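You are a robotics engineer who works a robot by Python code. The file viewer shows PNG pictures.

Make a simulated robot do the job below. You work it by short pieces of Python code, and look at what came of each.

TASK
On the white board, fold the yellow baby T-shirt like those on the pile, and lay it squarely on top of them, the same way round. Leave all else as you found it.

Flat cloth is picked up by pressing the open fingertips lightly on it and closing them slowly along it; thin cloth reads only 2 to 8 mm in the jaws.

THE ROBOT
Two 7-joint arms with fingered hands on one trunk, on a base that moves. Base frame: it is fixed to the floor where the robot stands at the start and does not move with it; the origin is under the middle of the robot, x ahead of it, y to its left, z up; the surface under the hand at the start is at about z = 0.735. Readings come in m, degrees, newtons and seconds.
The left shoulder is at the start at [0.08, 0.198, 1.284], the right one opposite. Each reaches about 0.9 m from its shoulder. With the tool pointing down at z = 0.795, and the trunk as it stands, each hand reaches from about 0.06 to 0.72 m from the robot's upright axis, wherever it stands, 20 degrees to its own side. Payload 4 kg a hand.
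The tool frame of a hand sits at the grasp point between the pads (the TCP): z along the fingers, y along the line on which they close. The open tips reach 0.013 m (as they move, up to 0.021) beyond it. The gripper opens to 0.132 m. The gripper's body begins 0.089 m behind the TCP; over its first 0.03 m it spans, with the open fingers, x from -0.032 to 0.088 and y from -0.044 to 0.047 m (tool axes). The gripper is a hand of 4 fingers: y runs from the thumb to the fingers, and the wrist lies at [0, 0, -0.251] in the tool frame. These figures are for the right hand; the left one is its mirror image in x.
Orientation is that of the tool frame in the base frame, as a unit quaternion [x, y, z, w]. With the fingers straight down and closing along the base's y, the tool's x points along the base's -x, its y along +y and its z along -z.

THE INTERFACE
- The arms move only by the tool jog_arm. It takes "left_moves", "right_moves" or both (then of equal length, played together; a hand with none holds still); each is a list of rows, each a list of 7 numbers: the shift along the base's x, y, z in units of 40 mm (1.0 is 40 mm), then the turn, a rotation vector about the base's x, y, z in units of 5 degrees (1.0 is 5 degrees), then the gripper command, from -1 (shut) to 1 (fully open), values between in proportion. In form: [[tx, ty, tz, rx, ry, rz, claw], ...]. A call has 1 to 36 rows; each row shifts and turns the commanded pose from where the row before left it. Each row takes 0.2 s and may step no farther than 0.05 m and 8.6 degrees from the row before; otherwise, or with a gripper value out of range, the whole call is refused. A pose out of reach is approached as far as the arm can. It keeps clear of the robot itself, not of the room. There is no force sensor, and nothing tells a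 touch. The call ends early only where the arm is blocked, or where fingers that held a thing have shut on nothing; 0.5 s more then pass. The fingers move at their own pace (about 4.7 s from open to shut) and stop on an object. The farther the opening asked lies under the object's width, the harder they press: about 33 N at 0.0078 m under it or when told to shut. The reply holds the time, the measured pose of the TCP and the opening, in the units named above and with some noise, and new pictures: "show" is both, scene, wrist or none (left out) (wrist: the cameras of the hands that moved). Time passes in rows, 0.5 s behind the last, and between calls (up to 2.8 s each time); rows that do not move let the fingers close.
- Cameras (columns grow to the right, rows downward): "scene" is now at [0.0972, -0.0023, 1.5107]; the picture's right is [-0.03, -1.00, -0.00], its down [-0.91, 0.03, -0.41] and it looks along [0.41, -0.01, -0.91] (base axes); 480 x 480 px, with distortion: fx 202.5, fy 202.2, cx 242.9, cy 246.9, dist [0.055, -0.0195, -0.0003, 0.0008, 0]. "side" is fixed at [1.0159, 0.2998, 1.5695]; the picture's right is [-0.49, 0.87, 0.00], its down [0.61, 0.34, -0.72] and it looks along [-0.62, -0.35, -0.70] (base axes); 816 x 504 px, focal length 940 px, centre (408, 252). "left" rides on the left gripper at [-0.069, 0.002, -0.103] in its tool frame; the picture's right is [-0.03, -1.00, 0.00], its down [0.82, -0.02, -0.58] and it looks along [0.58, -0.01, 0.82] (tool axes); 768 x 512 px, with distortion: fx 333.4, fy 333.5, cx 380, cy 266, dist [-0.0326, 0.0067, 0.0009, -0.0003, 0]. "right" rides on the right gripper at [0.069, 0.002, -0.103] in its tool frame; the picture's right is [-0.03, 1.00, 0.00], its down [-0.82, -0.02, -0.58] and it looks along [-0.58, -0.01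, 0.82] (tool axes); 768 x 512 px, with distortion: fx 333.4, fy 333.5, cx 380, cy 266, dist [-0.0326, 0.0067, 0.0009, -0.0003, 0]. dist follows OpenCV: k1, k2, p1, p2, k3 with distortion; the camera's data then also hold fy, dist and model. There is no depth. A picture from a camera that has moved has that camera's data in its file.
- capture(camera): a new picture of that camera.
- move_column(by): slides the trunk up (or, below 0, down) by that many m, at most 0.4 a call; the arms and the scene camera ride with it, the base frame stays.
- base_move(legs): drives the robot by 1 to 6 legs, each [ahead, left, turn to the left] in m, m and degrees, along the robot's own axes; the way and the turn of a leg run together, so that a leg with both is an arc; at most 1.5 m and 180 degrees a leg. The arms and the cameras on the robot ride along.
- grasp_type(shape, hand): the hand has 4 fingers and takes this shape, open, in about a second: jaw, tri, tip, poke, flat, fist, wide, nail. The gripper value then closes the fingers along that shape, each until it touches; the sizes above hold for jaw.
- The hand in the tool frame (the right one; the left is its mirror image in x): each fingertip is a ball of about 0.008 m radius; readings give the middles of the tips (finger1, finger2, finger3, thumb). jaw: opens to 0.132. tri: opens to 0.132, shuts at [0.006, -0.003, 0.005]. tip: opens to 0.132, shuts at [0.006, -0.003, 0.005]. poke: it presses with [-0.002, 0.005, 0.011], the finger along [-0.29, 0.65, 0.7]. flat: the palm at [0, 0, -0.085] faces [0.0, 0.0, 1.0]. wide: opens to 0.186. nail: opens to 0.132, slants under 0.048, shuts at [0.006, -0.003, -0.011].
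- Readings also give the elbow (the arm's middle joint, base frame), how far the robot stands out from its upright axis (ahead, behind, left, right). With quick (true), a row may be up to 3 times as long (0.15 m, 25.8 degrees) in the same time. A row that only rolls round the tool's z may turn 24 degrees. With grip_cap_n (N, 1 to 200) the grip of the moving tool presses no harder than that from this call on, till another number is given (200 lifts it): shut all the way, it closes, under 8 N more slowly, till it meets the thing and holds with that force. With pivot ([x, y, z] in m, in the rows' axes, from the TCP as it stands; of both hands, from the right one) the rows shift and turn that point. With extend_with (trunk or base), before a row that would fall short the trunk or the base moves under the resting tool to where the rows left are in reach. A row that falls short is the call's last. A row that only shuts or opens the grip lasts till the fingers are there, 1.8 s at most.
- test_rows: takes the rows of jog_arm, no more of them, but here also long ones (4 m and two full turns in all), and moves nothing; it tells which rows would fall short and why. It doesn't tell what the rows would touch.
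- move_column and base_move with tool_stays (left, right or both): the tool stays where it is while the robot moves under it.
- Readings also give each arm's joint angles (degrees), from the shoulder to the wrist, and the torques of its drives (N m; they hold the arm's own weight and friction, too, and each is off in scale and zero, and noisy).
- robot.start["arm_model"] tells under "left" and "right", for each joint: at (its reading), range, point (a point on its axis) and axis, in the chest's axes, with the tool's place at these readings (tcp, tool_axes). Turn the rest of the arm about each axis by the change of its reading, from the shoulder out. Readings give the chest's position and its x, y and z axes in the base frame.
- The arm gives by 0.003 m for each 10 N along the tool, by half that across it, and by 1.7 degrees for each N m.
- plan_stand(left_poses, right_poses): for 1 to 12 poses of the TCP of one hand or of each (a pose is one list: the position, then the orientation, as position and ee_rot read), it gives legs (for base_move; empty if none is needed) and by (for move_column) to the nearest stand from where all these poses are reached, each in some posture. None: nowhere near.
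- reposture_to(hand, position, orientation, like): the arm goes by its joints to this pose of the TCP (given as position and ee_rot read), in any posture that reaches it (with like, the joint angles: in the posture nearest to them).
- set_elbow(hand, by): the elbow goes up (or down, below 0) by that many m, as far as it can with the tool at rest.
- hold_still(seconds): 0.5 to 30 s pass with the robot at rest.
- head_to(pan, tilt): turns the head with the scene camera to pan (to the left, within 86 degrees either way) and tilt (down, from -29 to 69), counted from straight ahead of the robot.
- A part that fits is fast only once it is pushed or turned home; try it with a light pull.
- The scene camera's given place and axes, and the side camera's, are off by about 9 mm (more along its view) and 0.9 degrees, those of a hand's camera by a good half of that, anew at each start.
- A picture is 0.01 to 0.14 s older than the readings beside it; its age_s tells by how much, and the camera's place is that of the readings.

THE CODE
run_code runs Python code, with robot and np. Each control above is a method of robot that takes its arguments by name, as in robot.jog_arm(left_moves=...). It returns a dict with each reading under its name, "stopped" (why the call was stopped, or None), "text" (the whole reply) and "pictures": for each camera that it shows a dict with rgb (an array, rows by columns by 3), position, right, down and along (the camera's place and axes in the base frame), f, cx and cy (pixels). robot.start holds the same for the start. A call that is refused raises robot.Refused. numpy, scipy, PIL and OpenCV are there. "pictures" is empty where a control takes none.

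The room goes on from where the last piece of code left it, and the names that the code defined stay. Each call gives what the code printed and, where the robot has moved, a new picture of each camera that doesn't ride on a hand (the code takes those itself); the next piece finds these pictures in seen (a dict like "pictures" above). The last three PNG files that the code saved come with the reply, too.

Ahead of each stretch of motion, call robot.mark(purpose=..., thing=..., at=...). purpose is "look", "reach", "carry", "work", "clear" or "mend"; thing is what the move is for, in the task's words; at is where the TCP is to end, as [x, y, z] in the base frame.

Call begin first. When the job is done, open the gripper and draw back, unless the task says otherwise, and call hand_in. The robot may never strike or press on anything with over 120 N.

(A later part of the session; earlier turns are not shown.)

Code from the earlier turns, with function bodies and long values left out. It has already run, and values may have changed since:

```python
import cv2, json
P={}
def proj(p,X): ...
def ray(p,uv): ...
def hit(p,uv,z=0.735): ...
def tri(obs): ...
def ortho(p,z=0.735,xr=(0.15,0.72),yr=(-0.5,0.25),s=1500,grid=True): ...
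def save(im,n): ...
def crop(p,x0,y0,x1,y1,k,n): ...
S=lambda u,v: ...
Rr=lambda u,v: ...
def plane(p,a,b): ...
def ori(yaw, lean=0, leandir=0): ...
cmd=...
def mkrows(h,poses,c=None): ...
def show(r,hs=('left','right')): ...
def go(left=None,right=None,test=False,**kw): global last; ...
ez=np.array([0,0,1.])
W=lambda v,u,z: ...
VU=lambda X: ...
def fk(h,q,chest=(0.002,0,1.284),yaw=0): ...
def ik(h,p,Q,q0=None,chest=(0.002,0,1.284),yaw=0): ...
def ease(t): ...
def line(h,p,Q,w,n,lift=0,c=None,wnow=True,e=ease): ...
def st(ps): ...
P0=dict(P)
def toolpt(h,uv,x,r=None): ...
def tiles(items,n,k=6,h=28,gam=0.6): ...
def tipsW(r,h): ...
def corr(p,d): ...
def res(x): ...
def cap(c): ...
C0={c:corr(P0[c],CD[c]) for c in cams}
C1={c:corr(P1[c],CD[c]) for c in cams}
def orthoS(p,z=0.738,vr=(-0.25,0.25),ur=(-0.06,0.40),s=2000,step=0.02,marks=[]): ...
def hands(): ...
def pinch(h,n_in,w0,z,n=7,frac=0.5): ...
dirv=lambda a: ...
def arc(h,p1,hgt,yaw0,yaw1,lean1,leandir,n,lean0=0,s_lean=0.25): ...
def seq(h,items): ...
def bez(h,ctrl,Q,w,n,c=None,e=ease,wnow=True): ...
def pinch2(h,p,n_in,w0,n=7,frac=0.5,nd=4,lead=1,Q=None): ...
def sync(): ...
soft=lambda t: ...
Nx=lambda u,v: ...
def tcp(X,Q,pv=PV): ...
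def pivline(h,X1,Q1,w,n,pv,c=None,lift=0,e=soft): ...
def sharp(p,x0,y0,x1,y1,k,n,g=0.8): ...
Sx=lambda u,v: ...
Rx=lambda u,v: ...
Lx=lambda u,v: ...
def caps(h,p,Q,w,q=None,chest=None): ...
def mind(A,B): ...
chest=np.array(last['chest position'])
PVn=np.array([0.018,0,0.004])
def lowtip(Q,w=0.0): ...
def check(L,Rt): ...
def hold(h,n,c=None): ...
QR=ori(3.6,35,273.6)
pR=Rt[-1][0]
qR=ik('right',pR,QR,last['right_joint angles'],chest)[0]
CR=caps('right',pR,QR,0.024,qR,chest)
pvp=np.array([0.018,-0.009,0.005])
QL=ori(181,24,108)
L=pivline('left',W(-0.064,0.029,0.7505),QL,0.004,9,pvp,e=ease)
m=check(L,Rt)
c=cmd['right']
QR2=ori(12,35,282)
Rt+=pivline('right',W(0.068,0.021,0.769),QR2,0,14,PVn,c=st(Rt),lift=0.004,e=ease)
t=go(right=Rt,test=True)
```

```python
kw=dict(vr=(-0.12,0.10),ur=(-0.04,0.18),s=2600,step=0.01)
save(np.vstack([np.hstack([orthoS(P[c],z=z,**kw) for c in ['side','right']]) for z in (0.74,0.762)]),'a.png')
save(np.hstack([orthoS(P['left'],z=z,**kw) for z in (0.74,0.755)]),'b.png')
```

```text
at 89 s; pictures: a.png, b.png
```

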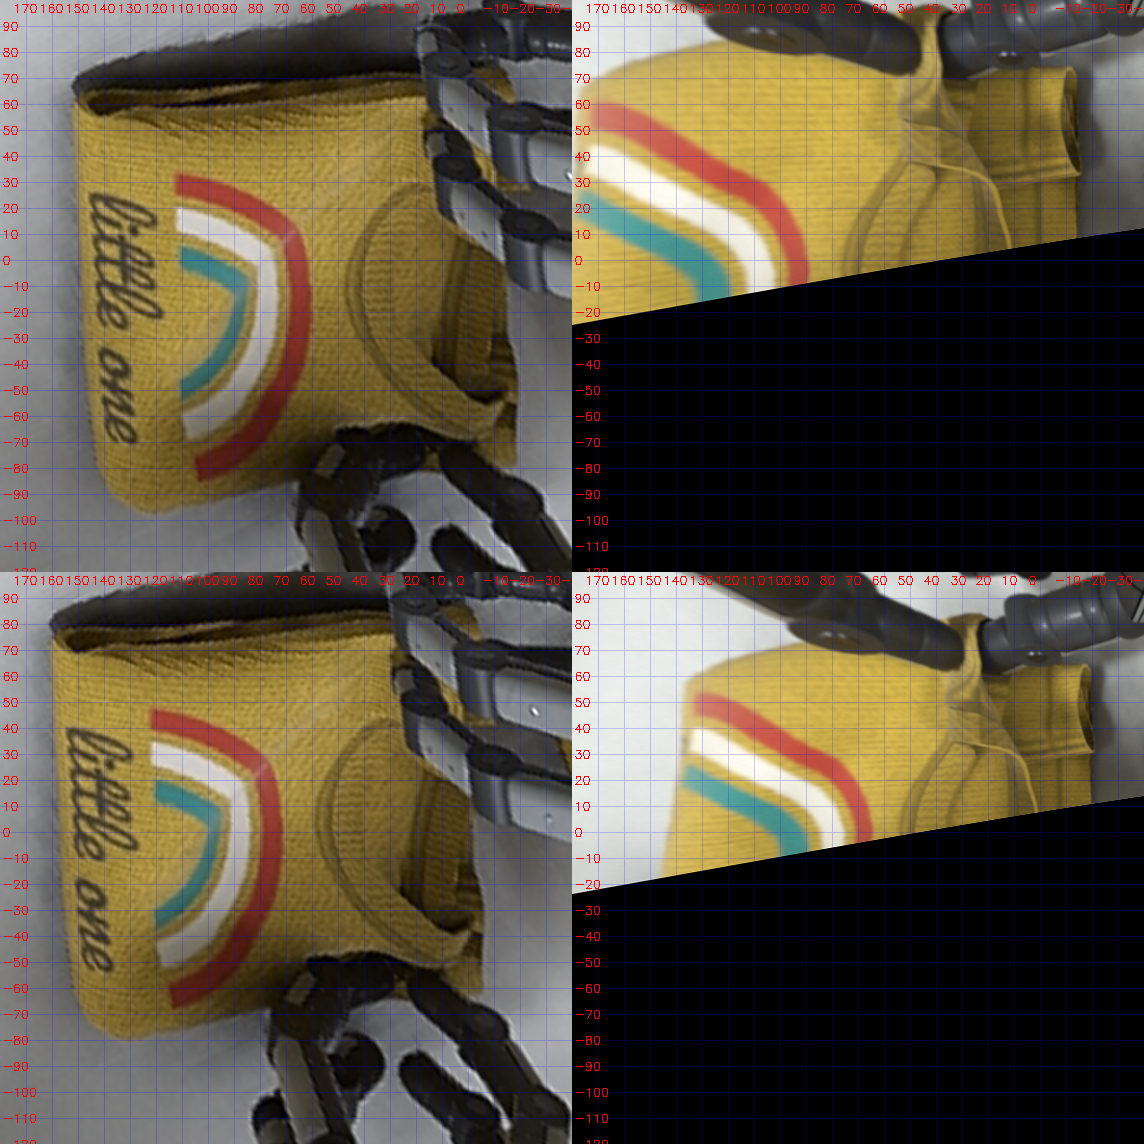

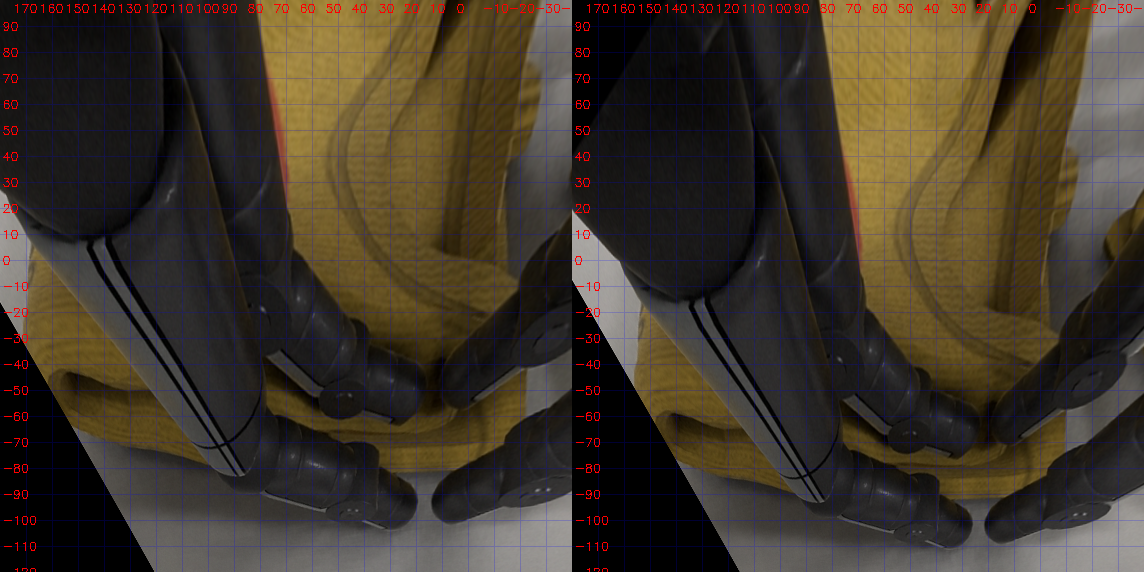

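```python
Rt=pivline('right',W(0.064,0.015,0.766),QR2,0,3,PVn)
Rt+=pivline('right',W(0.063,0.016,0.767),ori(10,28,280),0.014,3,PVn,c=st(Rt))
Rt+=pivline('right',W(0.046,-0.010,0.762),ori(6,5,276),0.014,7,PVn,c=st(Rt))
Rt+=pivline('right',W(0.04,0.0,0.815),ori(3.6,5,273.6),0.03,6,PVn,c=st(Rt),e=ease)
t=go(right=Rt,test=True); m=check(hold('left',len(Rt)),Rt)
if 'every row' in t['text'] and m>0.008:
    robot.mark(purpose='clear',thing='yellow baby T-shirt: let go of the far shoulder',at=list(map(float,Rt[-1][0])))
    r=go(right=Rt); hands(); cap('side'); crop(P['side'],180,250,420,440,4,'b.png')
```

```text
every row is in reach
right fingertips at the last pose, as now bent (base frame): [[0.512, -0.204, 0.819], [0.549, -0.205, 0.819], [0.549, -0.214, 0.818], [0.513, -0.219, 0.817]]
clearance [0.0473, 0.0494, 0.0428, 0.0341, 0.0225, 0.0094, 0.0005, 0.0012, 0.0022, 0.0019, 0.0019]
at 89 s; pictures: scene, side
```

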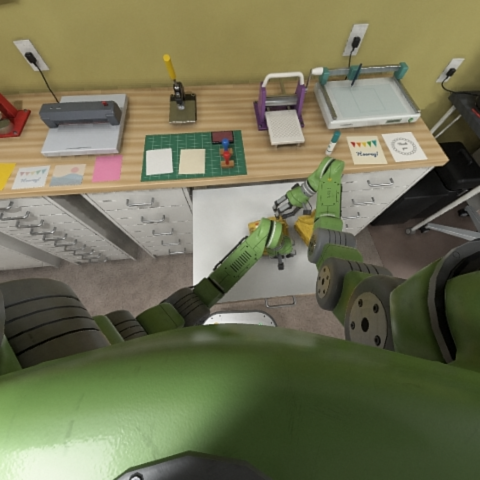

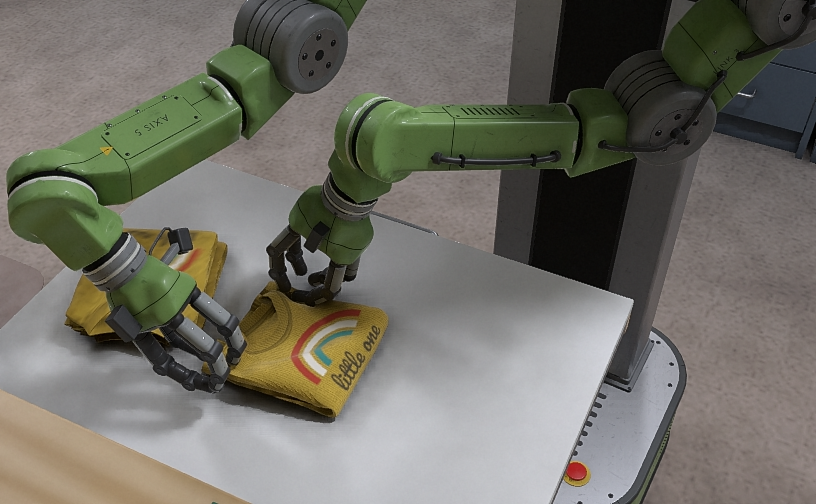

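```python
Rt=pivline('right',W(0.064,0.015,0.766),QR2,0,3,PVn)
Rt+=pivline('right',W(0.063,0.016,0.767),ori(10,28,280),0.012,3,PVn,c=st(Rt))
Rt+=pivline('right',W(0.050,-0.008,0.762),ori(8,17,280),0.012,7,PVn,c=st(Rt))
n0=len(Rt)
Rt+=bez('right',[Rt[-1][0]+ez*0.04,W(0.04,0.0,0.83),W(0.02,0.05,0.84)],ori(3.6,5,273.6),0.036,20,c=st(Rt))
L=hold('left',n0-2)
L+=bez('left',[cmd['left']['p']+ez*0.07,np.array([0.39,-0.05,0.87]),np.array([0.40,0.22,0.87])],ori(120,0,108),0.026,22,e=soft)
t=go(left=L,right=Rt,test=True); m=check(L,Rt)
if 'every row' in t['text'] and m>0.008:
    robot.mark(purpose='clear',thing='yellow baby T-shirt: let go of both shoulders',at=list(map(float,Rt[-1][0])))
    r=go(left=L,right=Rt); hands(); cap('side'); crop(P['side'],180,250,420,440,4,'b.png')
```

```text
every row is in reach
left fingertips at the last pose, as now bent (base frame): [[0.382, 0.231, 0.866], [0.401, 0.2, 0.866], [0.418, 0.21, 0.866], [0.4, 0.241, 0.866]]
right fingertips at the last pose, as now bent (base frame): [[0.471, -0.156, 0.841], [0.507, -0.157, 0.84], [0.508, -0.166, 0.839], [0.472, -0.171, 0.838]]
clearance [0.0473, 0.0494, 0.0428, 0.0369, 0.033, 0.029, 0.0196, 0.0169, 0.0204, 0.0327, 0.0554, 0.0866, 0.1241, 0.1689, 0.2101, 0.2528, 0.2667, 0.2667]
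t 96.3 stopped None
left [0.4006 0.2202 0.8704] err mm [0.6 0.2 0.4] rot [-0.   0.2 -0.3] w 0.0272
  tips [[-0.0182, 0.0208, 0.0052], [0.018, 0.0211, 0.0047], [0.0181, -0.0206, 0.0051], [-0.0179, -0.0209, 0.0051]] z [0.8653 0.8657 0.8652 0.8653]
  q [4.1, -41.1, 80.0, 72.4, 122.1, 145.4, -32.3] tau [-0.59, 4.09, 9.89, 5.02, 0.01, -0.01, 0.06]
right [ 0.49   -0.1613  0.842 ] err mm [-2.  2.  2.] rot [-0.1  0.2 -0.4] w 0.0354
  tips [[0.0182, 0.0258, 0.0049], [-0.0181, 0.0264, 0.0052], [-0.0182, -0.0258, 0.0061], [0.0184, -0.026, 0.0042]] z [0.8394 0.839  0.8336 0.8356]
  q [-2.0, 0.0, 32.7, 83.7, 116.5, 158.3, 22.2] tau [-0.58, 12.08, 12.36, 6.76, -0.02, 0.17, 0.08]
at 96 s; pictures: scene, side, h.png, b.png
```

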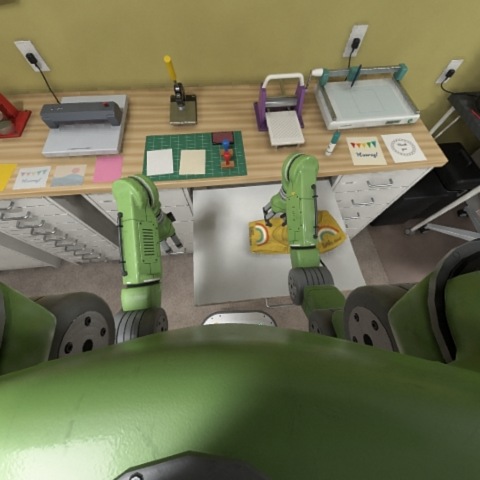

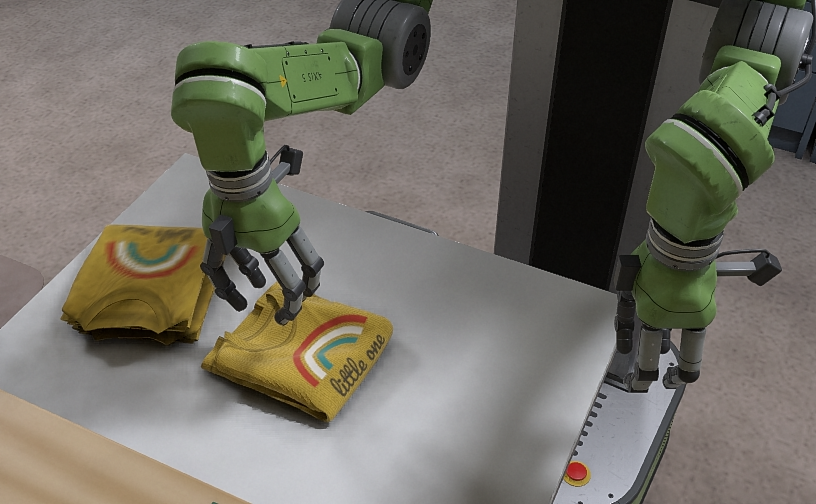

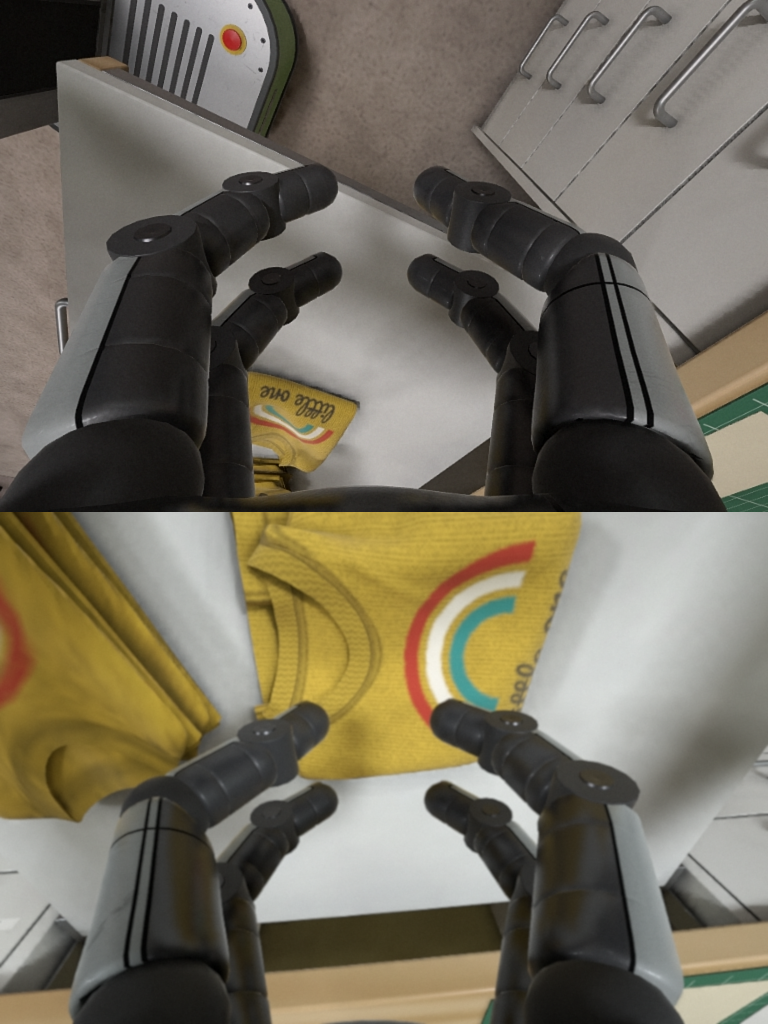

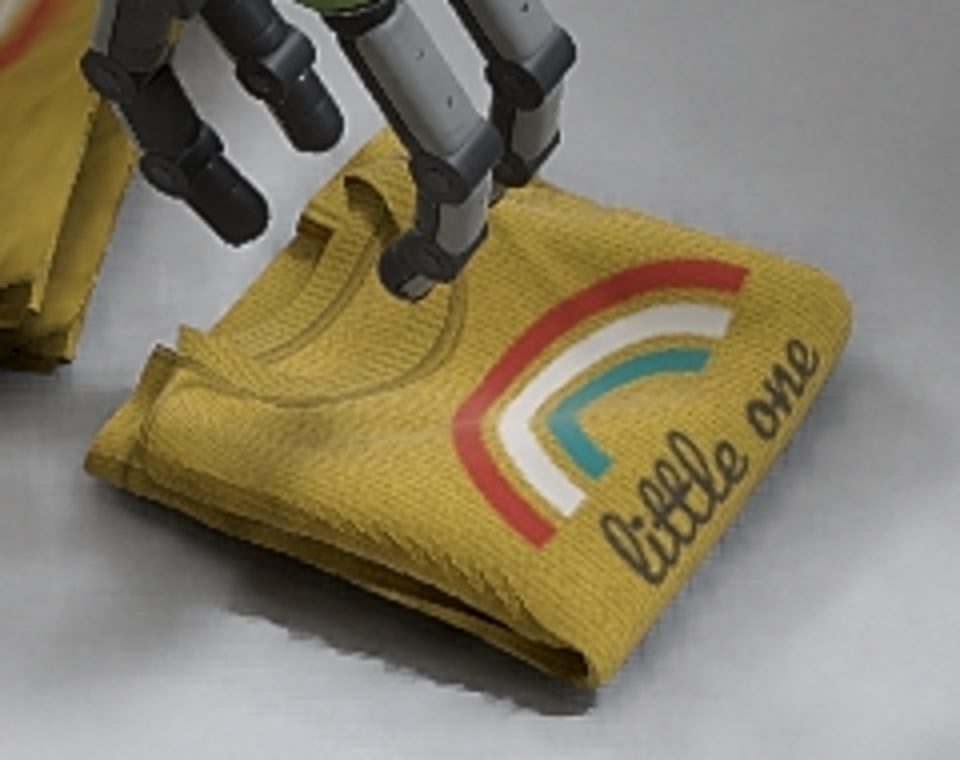

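```python
sync(); cap('scene'); P6=dict(P)
a=ortho(C0['side'],z=0.767,xr=(0.35,0.62),yr=(-0.49,-0.22),s=2200); b=ortho(P['side'],z=0.767,xr=(0.35,0.62),yr=(-0.49,-0.22),s=2200); save(np.hstack([a,b]),'a.png')
kw=dict(vr=(-0.12,0.10),ur=(-0.04,0.18),s=2600,step=0.01)
save(np.vstack([np.hstack([orthoS(P[c],z=z,**kw) for c in ['side','right']]) for z in (0.745,0.765)]),'b.png')
sharp(P['left'],240,360,380,500,7,'c.png',g=0.9)
```

```text
at 96 s; pictures: a.png, b.png, c.png
```

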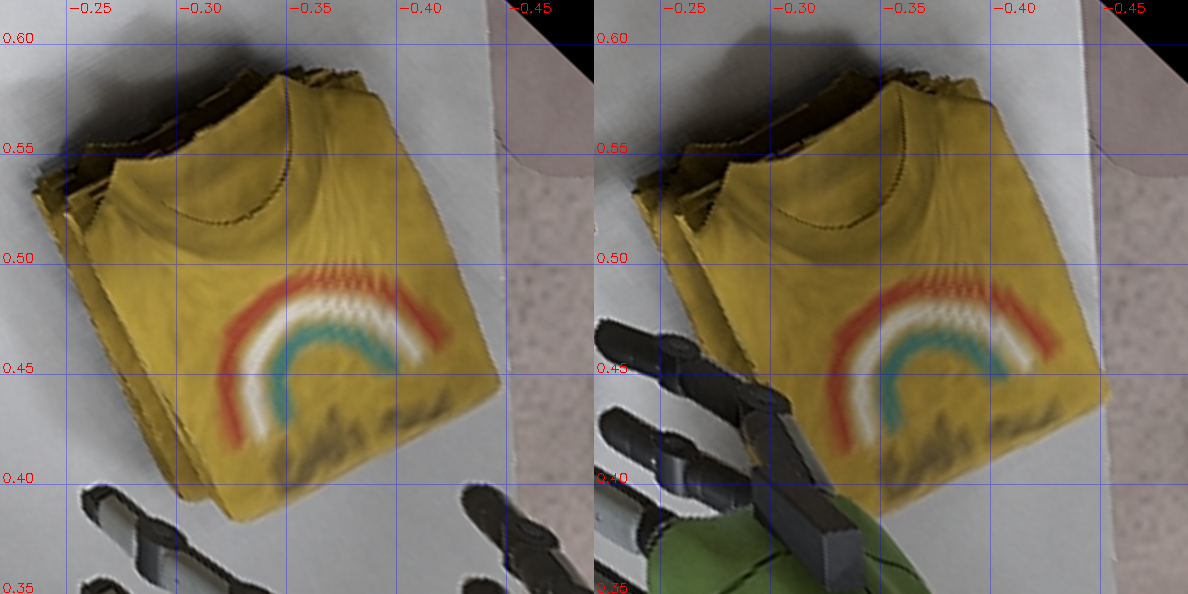

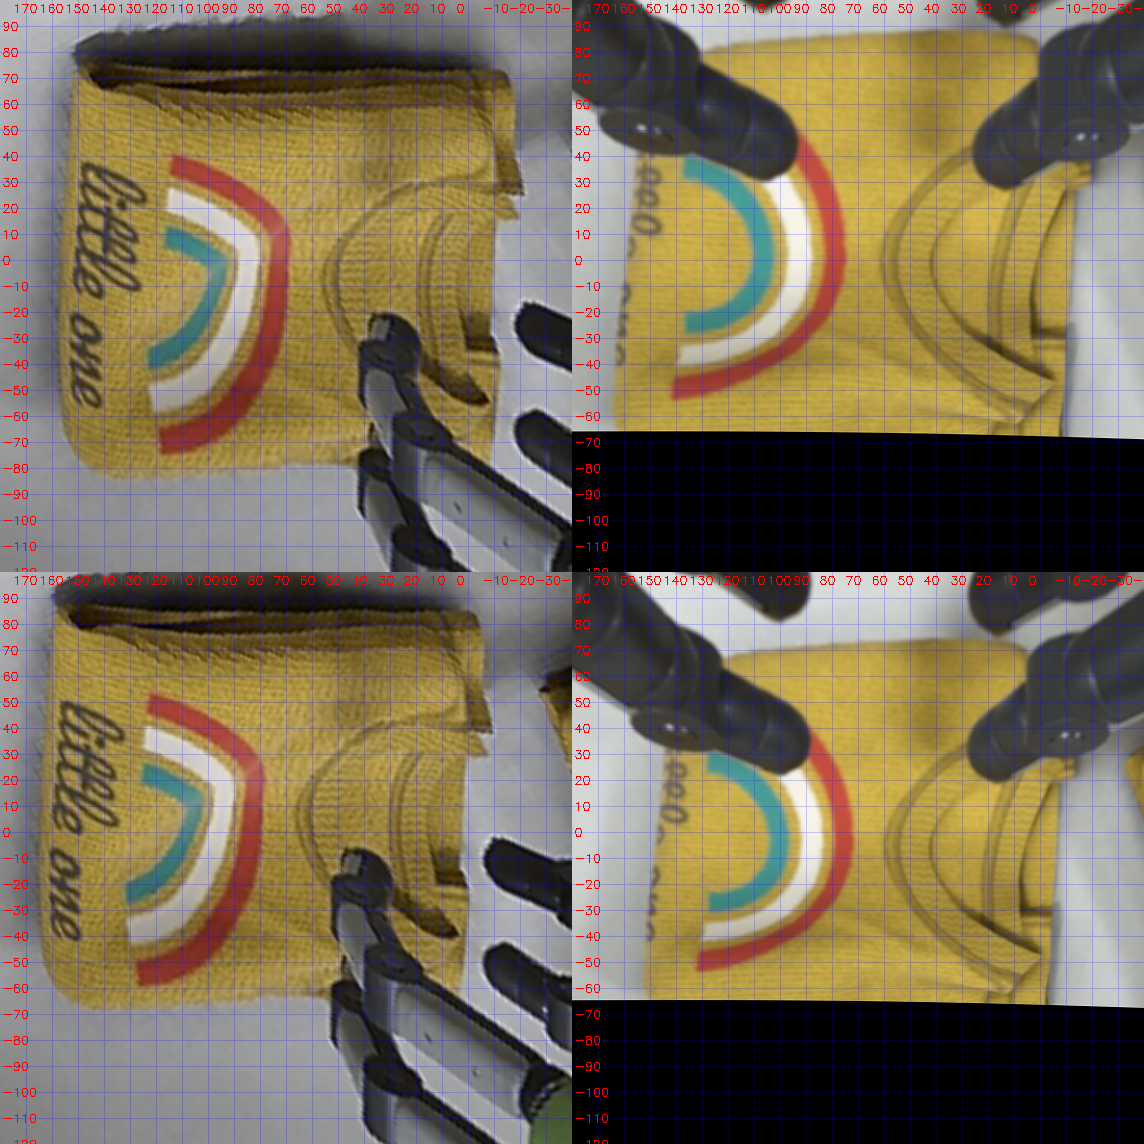

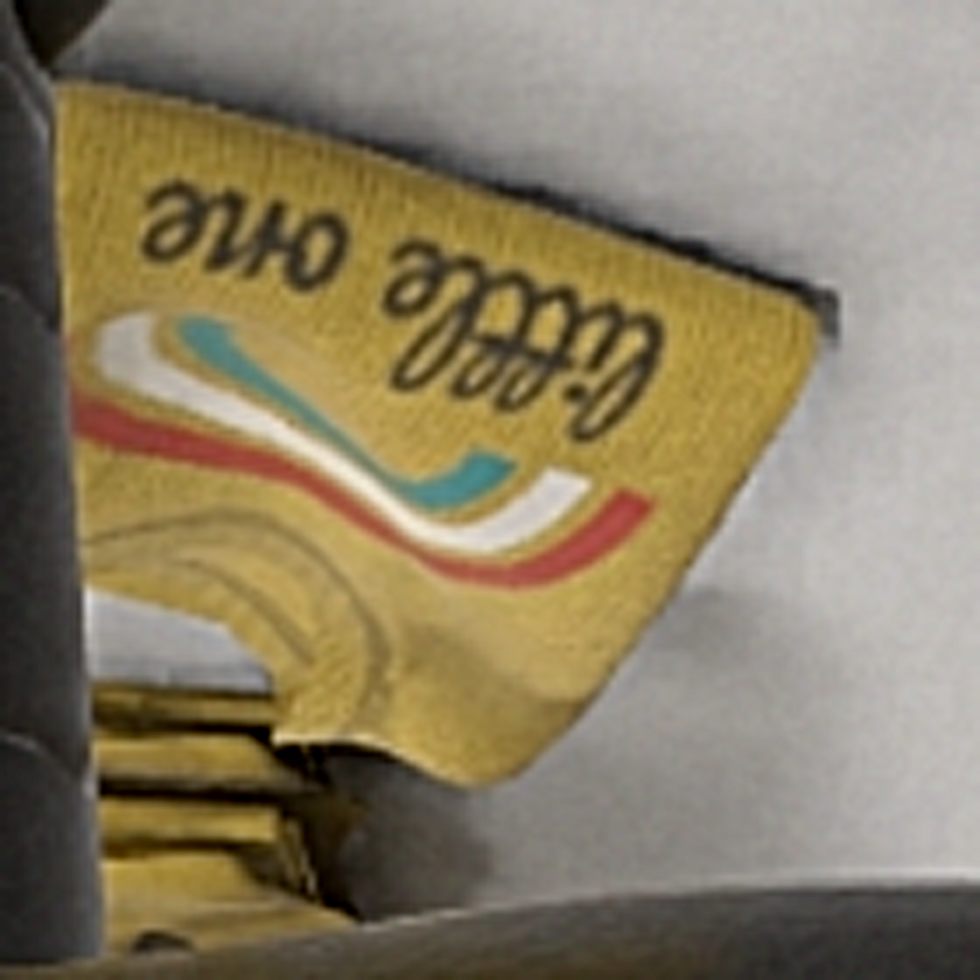

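```python
chest=np.array(last['chest position']); print(chest,last['robot x, y, heading'],last['stands out'])
for uv in [(265,298.5),(295,296.5)]: print('handle',VU(hit(P0['scene'] and C0['scene'],uv,0.725)))
print('edge',[VU(hit(C0['side'],uv,0.735)) for uv in [(633.5,299.5),(500,255.5),(300,191)]], VU(hit(C0['left'],(392.7,322.5),0.735)), VU(hit(C1['right'],(749,0),0.735)))
keys=[('press',W(0.002,0.135,0.752),ori(1,6,91)),('edge',W(-0.25,0.20,0.752),ori(93.6,6,183.6)),('edge35',W(-0.26,0.20,0.745),ori(93.6,35,183.6)),
('lift',W(-0.19,0.18,0.93),ori(97,20,187)),('over',np.array([0.54,-0.33,0.94]),ori(115,20,205)),('lay',np.array([0.425,-0.385,0.785]),ori(115,40,205)),('pat',np.array([0.53,-0.335,0.79]),ori(115,0,205))]
for dx,dy,dz in [(-0.12,0,0),(-0.17,0,0),(-0.22,0,0),(-0.17,0,0.05)]:
    print(dx,dy,dz); q=np.array(last['right_joint angles'])
    for n,p,Q in keys:
        ch=chest+[dx,dy,dz]; q,e,er=ik('right',p,Q,q,ch); print('  ',n,np.round(q),round(e,1),round(er,1),'elbow',np.round(fk('right',q,ch)[2][3]-[dx,dy,0],2))
```

```text
[0.0021 0.0002 1.2792] [0.0003, 0.0002, -0.1] [0.55, 0.28, 0.31, 0.28]
handle [-0.2534  0.1219]
handle [-0.2567  0.0065]
edge [array([-0.2486,  0.39  ]), array([-0.248 ,  0.2169]), array([-0.2445, -0.0734])] [-0.2476  0.3897] [-0.246  -0.0552]
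-0.12 0 0
   press [-16.  32.   7.  53. 137. 114.  67.] 0.0 0.0 elbow [ 0.29 -0.14  1.03]
   edge [-36. -24.  27. 102. 134. 124. -11.] 0.0 0.0 elbow [ 0.06 -0.21  0.96]
   edge35 [-58. -36.  16. 113. 126.  86.  33.] 0.0 0.0 elbow [ 0.02 -0.3   0.97]
   lift [-31. -43.  71.  96. 122. 134. -29.] 0.0 0.0 elbow [ 0.08 -0.2   1.02]
   over [ 19.  23.  42.  48. 152. 122. -82.] 0.0 0.0 elbow [ 0.3  -0.27  1.09]
   lay [ 32.  21. -12.  99. 163. 112. -89.] 12.5 14.9 elbow [ 0.18 -0.26  0.96]
   pat [ 14.  58. -15.  44. 147. 106. -72.] 0.0 0.0 elbow [ 0.36 -0.26  1.09]
-0.17 0 0
   press [-14.  52.  -4.  31. 145.  97.  75.] 0.0 0.0 elbow [ 0.35 -0.13  1.09]
   edge [-31. -17.  28.  94. 135. 123. -16.] 0.0 0.0 elbow [ 0.1  -0.19  0.96]
   edge35 [-47. -31.  17. 108. 132.  82.  23.] 0.0 0.0 elbow [ 0.02 -0.26  0.96]
   lift [-27. -32.  68.  88. 124. 134. -33.] 0.0 0.0 elbow [ 0.12 -0.18  1.02]
   over [ 17.  39.  29.  39. 156. 112. -77.] 0.0 0.0 elbow [ 0.34 -0.28  1.12]
   lay [ 27.  27. -12.  91. 163. 105. -82.] 13.7 16.2 elbow [ 0.22 -0.27  0.98]
   pat [ 13.  69. -12.  19. 156.  84. -62.] 11.3 4.9 elbow [ 0.39 -0.27  1.16]
-0.22 0 0
   press [-13.  65. -12.  19. 151.  80.  81.] 13.7 5.8 elbow [ 0.38 -0.13  1.14]
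   edge [-27.  76. -25.   3. 150.  92.  -2.] 59.8 28.9 elbow [ 0.36 -0.05  1.16]
   edge35 [-57.  61. -25.   3.  99.  86.  76.] 86.6 40.8 elbow [0.23 0.04 1.09]
   lift [-24.  95. -25.   3. 135. 116. -19.] 85.7 41.2 elbow [ 0.39 -0.06  1.27]
   over [ 16.  77. -25.  47. 162. 100. -71.] 0.0 0.0 elbow [ 0.39 -0.28  1.17]
   lay [ 23.  33. -12.  81. 163.  97. -75.] 15.6 17.8 elbow [ 0.25 -0.27  1.  ]
   pat [ 12.  69. -12.  19. 159.  75. -58.] 29.7 12.1 elbow [ 0.39 -0.26  1.16]
-0.17 0 0.05
   press [-14.  60. -12.  19. 152.  77.  84.] 6.1 2.6 elbow [ 0.36 -0.12  1.16]
   edge [-32.  69. -25.   3. 151.  85.   6.] 63.0 29.9 elbow [ 0.34 -0.04  1.17]
   edge35 [-69.  50. -25.   3.  90.  83. 101.] 79.1 36.7 elbow [0.16 0.02 1.09]
   lift [-28.  88. -25.   3. 134. 114. -11.] 95.0 45.9 elbow [ 0.37 -0.04  1.28]
   over [ 17.  53. -12.  64. 158. 110. -76.] 0.0 0.0 elbow [ 0.34 -0.28  1.13]
   lay [ 25.  26. -12.  84. 163.  94. -76.] 16.6 20.0 elbow [ 0.22 -0.26  1.02]
   pat [ 13.  64. -12.  19. 159.  74. -58.] 19.7 8.0 elbow [ 0.38 -0.26  1.18]
at 96 s; pictures: none, as the robot has not moved
```

```python
keys=[('press',W(0.002,0.153,0.755),ori(1,5,91)),('edge',W(-0.266,0.20,0.755),ori(93.6,5,183.6)),('edge32',W(-0.26,0.20,0.745),ori(93.6,32,183.6)),
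('lift',W(-0.17,0.18,0.93),ori(97,15,187)),('over',np.array([0.54,-0.33,0.94]),ori(115,15,205)),('lay25',np.array([0.425,-0.385,0.785]),ori(115,25,205)),('lay32',np.array([0.425,-0.385,0.785]),ori(115,32,205)),('pat',np.array([0.52,-0.34,0.79]),ori(115,0,205))]
for dx,dy,dz in [(-0.13,0,0),(-0.13,-0.06,0),(-0.14,-0.12,0)]:
    print(dx,dy,dz); q=np.array(last['right_joint angles'])
    for n,p,Q in keys:
        ch=chest+[dx,dy,dz]; q,e,er=ik('right',p,Q,q,ch); print('  ',n,np.round(q),round(e,1),round(er,1),'elbow',np.round(fk('right',q,ch)[2][3]-[dx,dy,0],2))
```

```text
-0.13 0 0
   press [-17.  35.   6.  49. 139. 112.  69.] 0.0 0.0 elbow [ 0.31 -0.13  1.04]
   edge [-36. -25.  28. 102. 133. 125. -12.] 0.0 0.0 elbow [ 0.06 -0.21  0.96]
   edge32 [-53. -35.  18. 111. 130.  88.  26.] 0.0 0.0 elbow [ 0.01 -0.28  0.97]
   lift [-27. -36.  76.  82. 121. 139. -35.] 0.0 0.0 elbow [ 0.11 -0.18  1.04]
   over [ 17.  30.  41.  39. 148. 122. -81.] 0.0 0.0 elbow [ 0.32 -0.27  1.11]
   lay25 [ 31.  25. -12.  93. 163. 111. -89.] 1.3 1.4 elbow [ 0.2  -0.27  0.97]
   lay32 [ 31.  24. -12.  95. 163. 111. -89.] 6.7 7.8 elbow [ 0.2  -0.27  0.97]
   pat [ 14.  58. -15.  43. 147. 105. -72.] 0.0 0.0 elbow [ 0.36 -0.27  1.09]
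-0.13 -0.06 0
   press [-23.  43.   1.  41. 142. 106.  78.] 0.0 0.0 elbow [ 0.32 -0.1   1.06]
   edge [-45. -19.  30.  94. 132. 126.  -4.] 0.0 0.0 elbow [ 0.09 -0.19  0.96]
   edge32 [-61. -27.  21. 103. 124.  95.  30.] 0.0 0.0 elbow [ 0.05 -0.25  0.96]
   lift [-36. -27.  73.  77. 118. 141. -29.] 0.0 0.0 elbow [ 0.14 -0.16  1.04]
   over [ 11.  26.  45.  41. 146. 123. -76.] 0.0 0.0 elbow [ 0.32 -0.24  1.11]
   lay25 [ 24.  19. -12.  99. 163. 110. -82.] 0.3 0.3 elbow [ 0.18 -0.24  0.96]
   lay32 [ 24.  18. -12. 102. 163. 109. -81.] 5.3 6.7 elbow [ 0.18 -0.24  0.96]
   pat [  8.  54. -15.  52. 144. 110. -69.] 0.0 0.0 elbow [ 0.35 -0.24  1.07]
-0.14 -0.12 0
   press [-28.  65. -12.  19. 150.  86.  93.] 3.1 1.4 elbow [ 0.35 -0.05  1.14]
   edge [-51.  76. -25.   3. 147.  95.  22.] 58.9 28.6 elbow [0.28 0.05 1.16]
   edge32 [-73.  67. -25.   3. 109.  90.  77.] 68.2 32.6 elbow [0.16 0.08 1.11]
   lift [-43.  94. -25.   3. 131. 118.  -0.] 74.5 35.6 elbow [0.33 0.03 1.27]
   over [  4.  98. -25.   3. 161.  91. -59.] 27.0 13.0 elbow [ 0.42 -0.22  1.29]
   lay25 [ 11.  82. -25.   3. 163.  83. -65.] 49.1 30.4 elbow [ 0.4  -0.26  1.2 ]
   lay32 [ 11.  82. -25.   3. 163.  81. -65.] 53.5 36.3 elbow [ 0.4  -0.26  1.2 ]
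   pat [  2.  85. -25.   3. 159.  75. -48.] 1.9 0.9 elbow [ 0.41 -0.21  1.21]
at 96 s; pictures: none, as the robot has not moved
```

```python
robot.mark(purpose='reach',thing='yellow baby T-shirt: stand back to grip it at the board edge',at=list(map(float,cmd['right']['p'])))
r=robot.base_move(legs=[[-0.13,0,0]],tool_stays='right'); last=r; show(r); print(r['robot x, y, heading'],r['chest position']); sync(); chest=np.array(r['chest position'])
cap('side'); cap('right'); im=P['side']['rgb'].copy()
for X in tipsW(r,'right'): cv2.circle(im,tuple(int(round(x)) for x in proj(P['side'],X)),2,(255,0,255),-1)
save(cv2.resize(im[220:440,170:420],None,fx=4,fy=4,interpolation=cv2.INTER_CUBIC),'a.png')
kw=dict(vr=(-0.12,0.10),ur=(-0.04,0.18),s=2600,step=0.01); save(np.hstack([orthoS(P6['right'],z=0.755,**kw),orthoS(P['right'],z=0.755,**kw)]),'b.png')
```

```text
t 99.3 stopped None
left [0.2713 0.2212 0.8709] err mm [-129.3    1.     0.5] rot [0.  0.  0.3] w 0.0272
  tips [[-0.0182, 0.0208, 0.0052], [0.018, 0.0211, 0.0047], [0.0181, -0.0206, 0.0051], [-0.0179, -0.0209, 0.0051]] z [0.8658 0.8662 0.8657 0.8658]
  q [4.2, -41.3, 80.1, 72.7, 122.1, 145.4, -32.4] tau [0.02, 4.32, 10.6, 5.31, -0.04, 0.05, 0.05]
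right [ 0.492  -0.16    0.8428] err mm [2.  1.3 0.8] rot [ 0.  -0.   0.2] w 0.0354
  tips [[0.0182, 0.0258, 0.0049], [-0.0181, 0.0264, 0.0052], [-0.0182, -0.0258, 0.0061], [0.0184, -0.026, 0.0042]] z [0.8402 0.8398 0.8344 0.8364]
  q [-1.5, 33.7, 11.1, 61.0, 135.0, 134.6, 39.7] tau [-0.84, 19.04, 13.8, 7.24, 0.04, 0.07, 0.12]
[-0.1301, -0.0002, 0.2] [-0.1262, 0.0001, 1.2792]
at 99 s; pictures: scene, side, a.png, b.png
```

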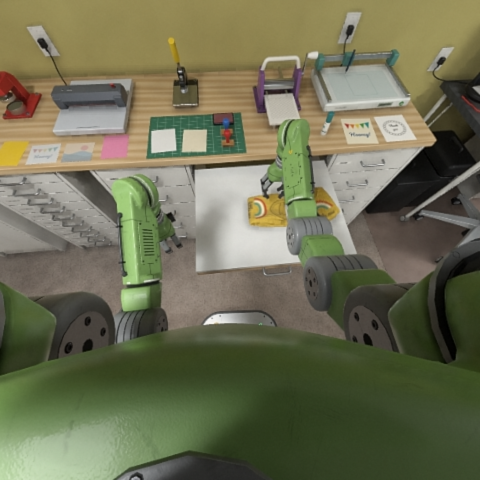

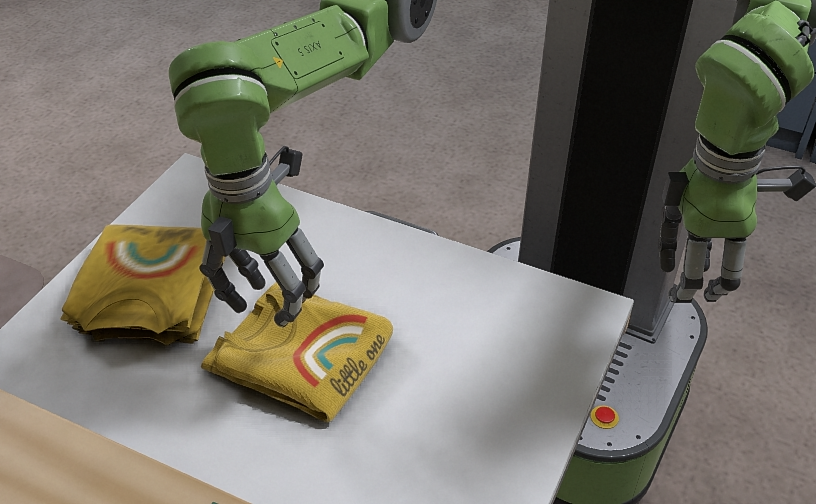

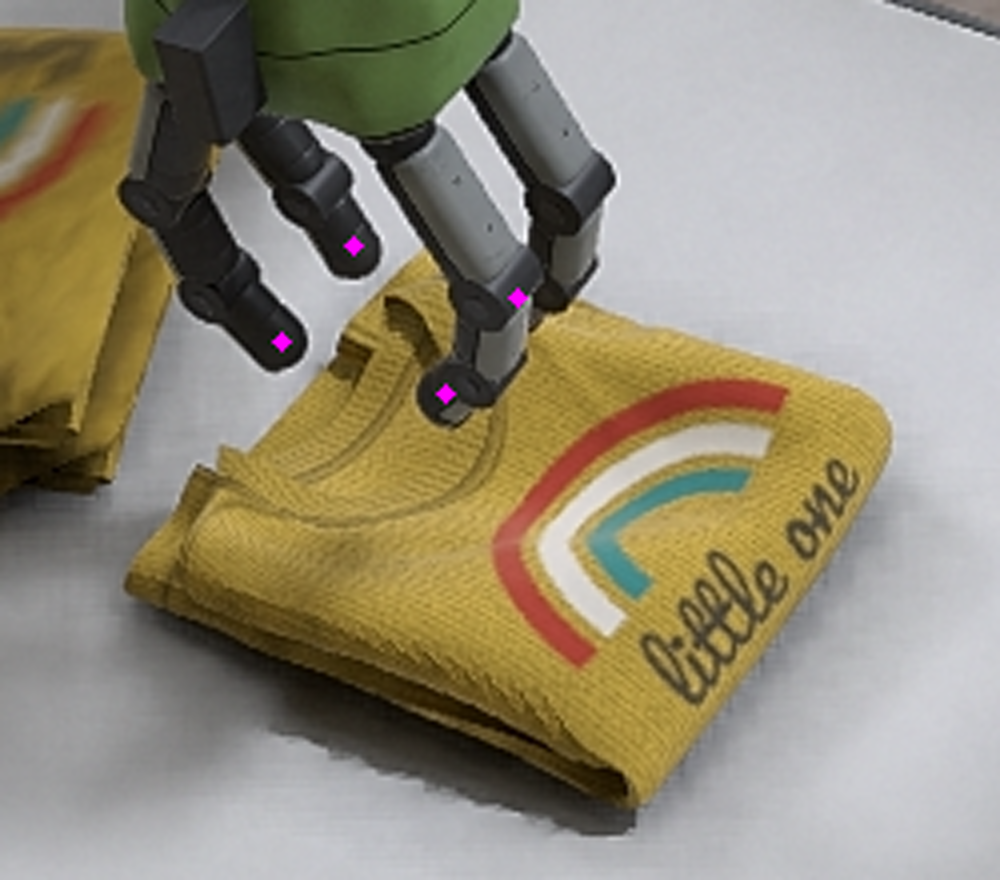

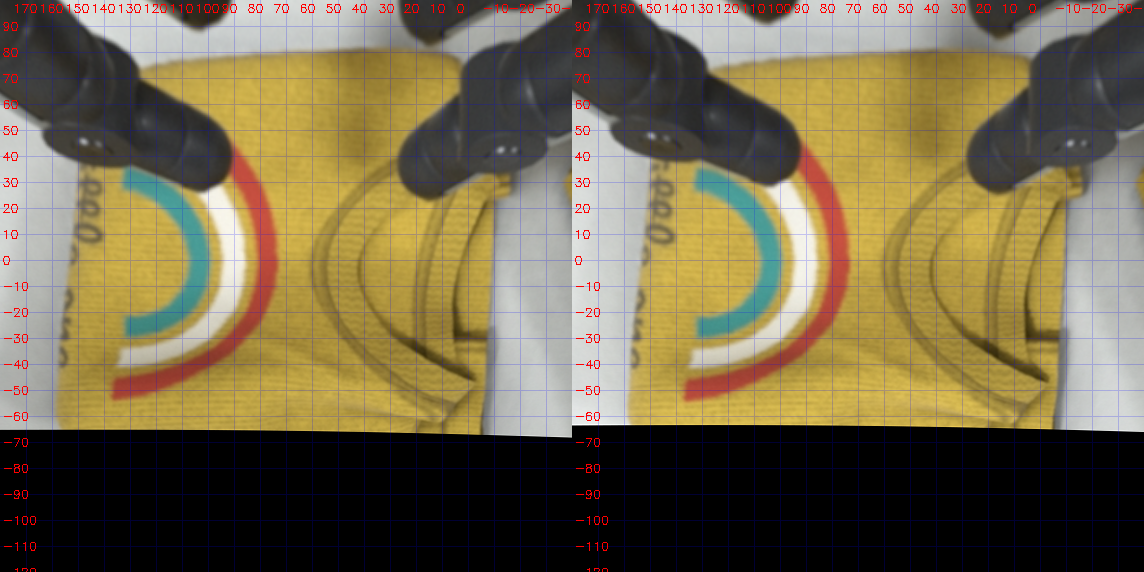

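```python
PI=np.array([0,-0.026,0.005]); Q=ori(1,5,91)
Rt=bez('right',[tcp(W(0.008,0.09,0.83),Q,PI),tcp(W(0.003,0.126,0.80),Q,PI),tcp(W(0.003,0.126,0.7515),Q,PI)],Q,0.036,11)
robot.mark(purpose='reach',thing='yellow baby T-shirt: fold end',at=list(map(float,Rt[-1][0])))
r=go(right=Rt); save(cap('right')['rgb'],'h.png'); cap('side'); crop(P['side'],180,250,460,460,4,'b.png')
```

```text
t 101.9 stopped None
right [ 0.4709 -0.062   0.7552] err mm [1.1 0.2 1. ] rot [-0.3  0.   0. ] w 0.0357
  tips [[0.0182, 0.0258, 0.0049], [-0.0181, 0.0264, 0.0052], [-0.0181, -0.0259, 0.005], [0.0184, -0.026, 0.0042]] z [0.748  0.7476 0.7526 0.7534]
  q [-16.9, 37.4, 0.6, 53.4, 137.7, 113.3, 68.7] tau [-1.04, 17.16, 11.91, 6.28, -0.03, 0.08, 0.09]
at 102 s; pictures: scene, side, h.png, b.png
```

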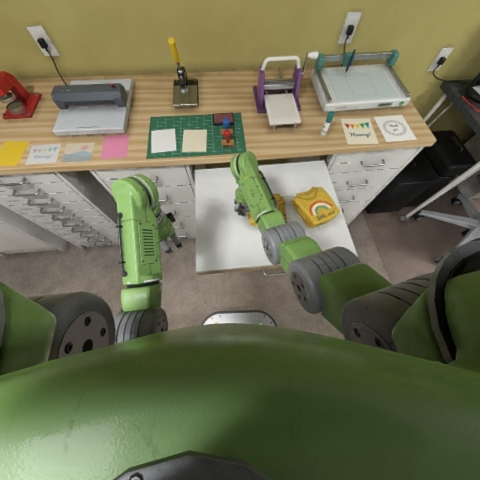

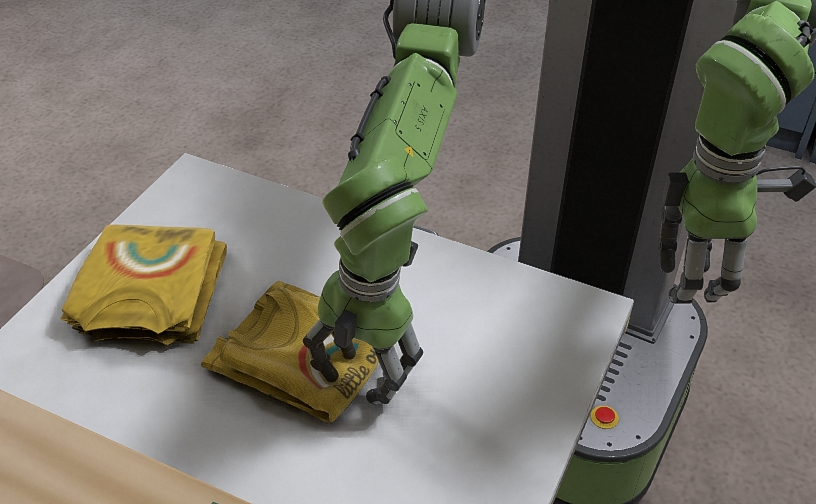

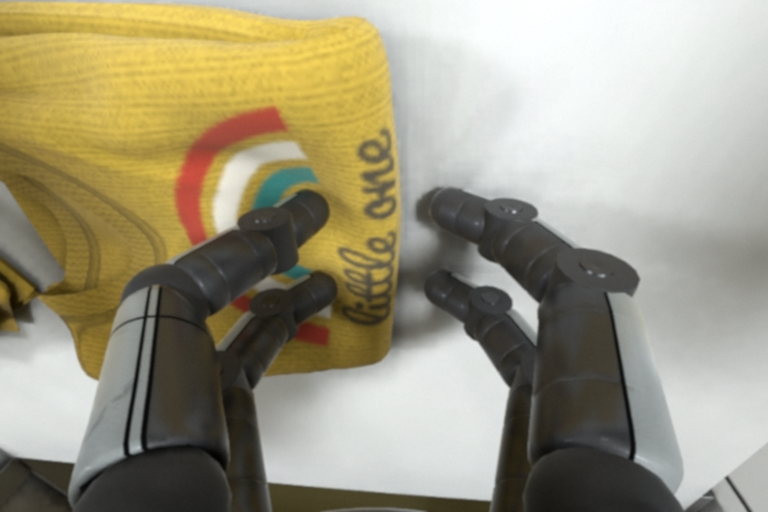

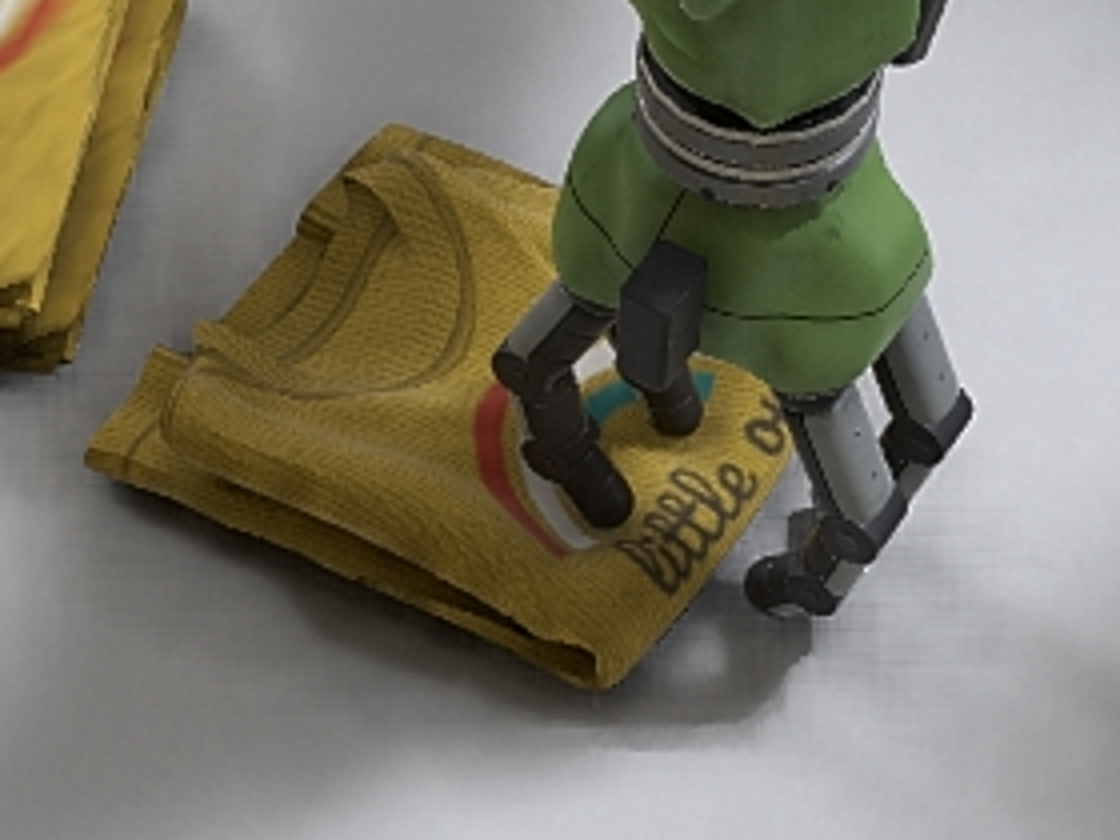

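```python
Sx=lambda u,v:(180+u/4-.38,250+v/4-.38)
for n,a,b in [('l_bottom',Sx(668,590),(382,322)),('e_little',Sx(752,492),(392,240)),('o_bottom',Sx(775,455),(387,210)),('corner',Sx(602,688),(384,359))]:
    X,e=tri([(P['side'],a),(P['right'],b)]); print(n,VU(X),round(X[2],4),e)
for z in [0.745,0.75,0.755]:
    print(z,'right',[VU(hit(P['right'],uv,z)) for uv in [(392,100),(402,220),(394,330)]],'side',[VU(hit(P['side'],Sx(*uv),z)) for uv in [(660,625),(740,520),(790,450)]])
cap('left'); sharp(P['left'],300,330,560,500,4,'a.png'); save(P['left']['rgb'],'b.png')
```

```text
l_bottom [0.0413 0.1526] 0.7508 [array([-1.3, -0.6]), array([ 3.1, -0.9])]
e_little [0.0002 0.1576] 0.7482 [array([-0.4, -0.1]), array([ 1.2, -0.4])]
o_bottom [-0.0132  0.1571] 0.7494 [array([-1. , -0.3]), array([ 3.2, -1. ])]
corner [0.0738 0.1508] 0.7456 [array([-0.7, -0.3]), array([ 1.6, -0.5])]
0.745 right [array([-0.0482,  0.1588]), array([-0.0065,  0.1609]), array([0.053 , 0.1559])] side [array([0.0488, 0.1555]), array([0.0081, 0.1584]), array([-0.0198,  0.1595])]
0.75 right [array([-0.0489,  0.1591]), array([-0.0091,  0.1612]), array([0.0478, 0.1564])] side [array([0.0519, 0.1574]), array([0.0114, 0.1603]), array([-0.0163,  0.1614])]
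0.755 right [array([-0.0497,  0.1595]), array([-0.0117,  0.1615]), array([0.0425, 0.1569])] side [array([0.055 , 0.1594]), array([0.0148, 0.1622]), array([-0.0128,  0.1634])]
at 102 s; pictures: a.png, b.png
```

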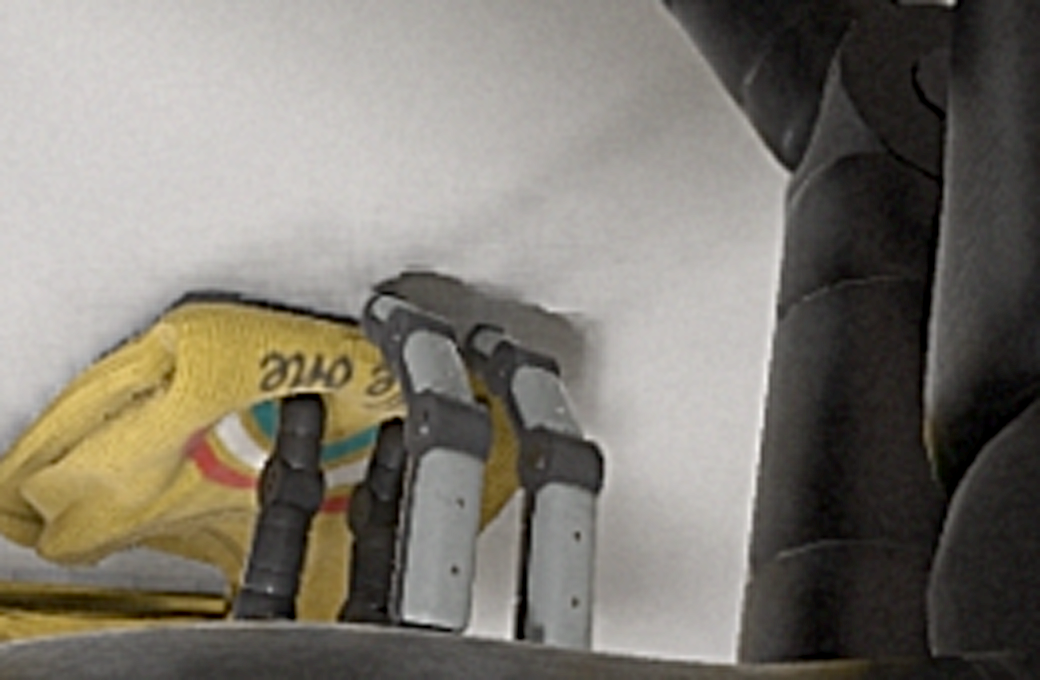

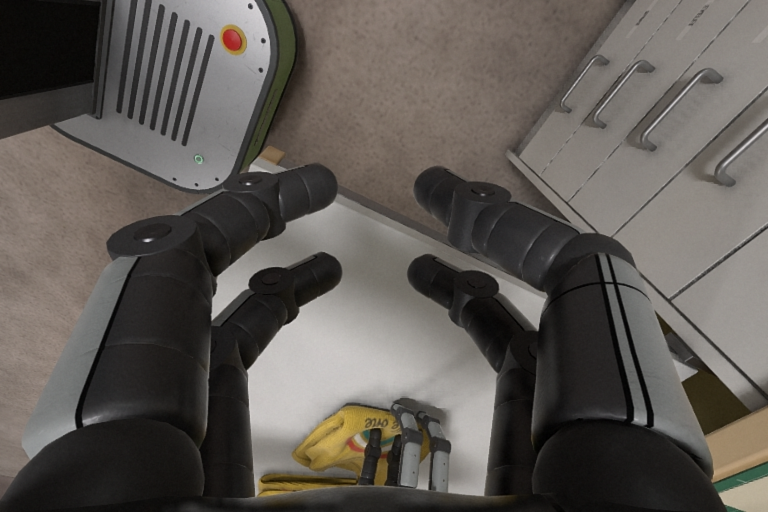

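```python
def bezpt(pts,s):
    q=[np.array(x) for x in pts]
    while len(q)>1: q=[a+(b-a)*s for a,b in zip(q[:-1],q[1:])]
    return q[0]
zp=0.7505
pts=[W(0.003,0.126,zp),W(0.0,0.195,zp),W(-0.08,0.205,zp),W(-0.215,0.203,zp)]
Rt=[(tcp(pts[0],ori(1,5,91),PI),ori(1,5,91),0.036)]
n=25
for i in range(1,n+1):
    s=ease(i/n)*0.8+0.2*i/n; yaw=1+91.7*ease(min(1,s/0.85)); Q=ori(yaw,5,yaw+90); Rt.append((tcp(bezpt(pts,s),Q,PI),Q,0.036))
t=go(right=Rt,test=True)
if 'every row' in t['text']:
    robot.mark(purpose='carry',thing='yellow baby T-shirt: slide its fold to the board edge',at=list(map(float,Rt[-1][0])))
    r=go(right=Rt); hands(); cap('side'); crop(P['side'],340,180,640,420,3,'b.png')
```

```text
every row is in reach
right fingertips at the last pose, as now bent (base frame): [[0.198, -0.046, 0.746], [0.196, -0.01, 0.746], [0.248, -0.008, 0.75], [0.249, -0.044, 0.75]]
Traceback (most recent call last):
  File "code59", line 15, in <module>
    r=go(right=Rt); hands(); cap('side'); crop(P['side'],340,180,640,420,3,'b.png')
  File "code6", line 28, in go
    r=robot.jog_arm(**a,**kw); last=r
Refused: row 11 steps farther than a row can; nothing moved
at 102 s; pictures: scene, side
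```

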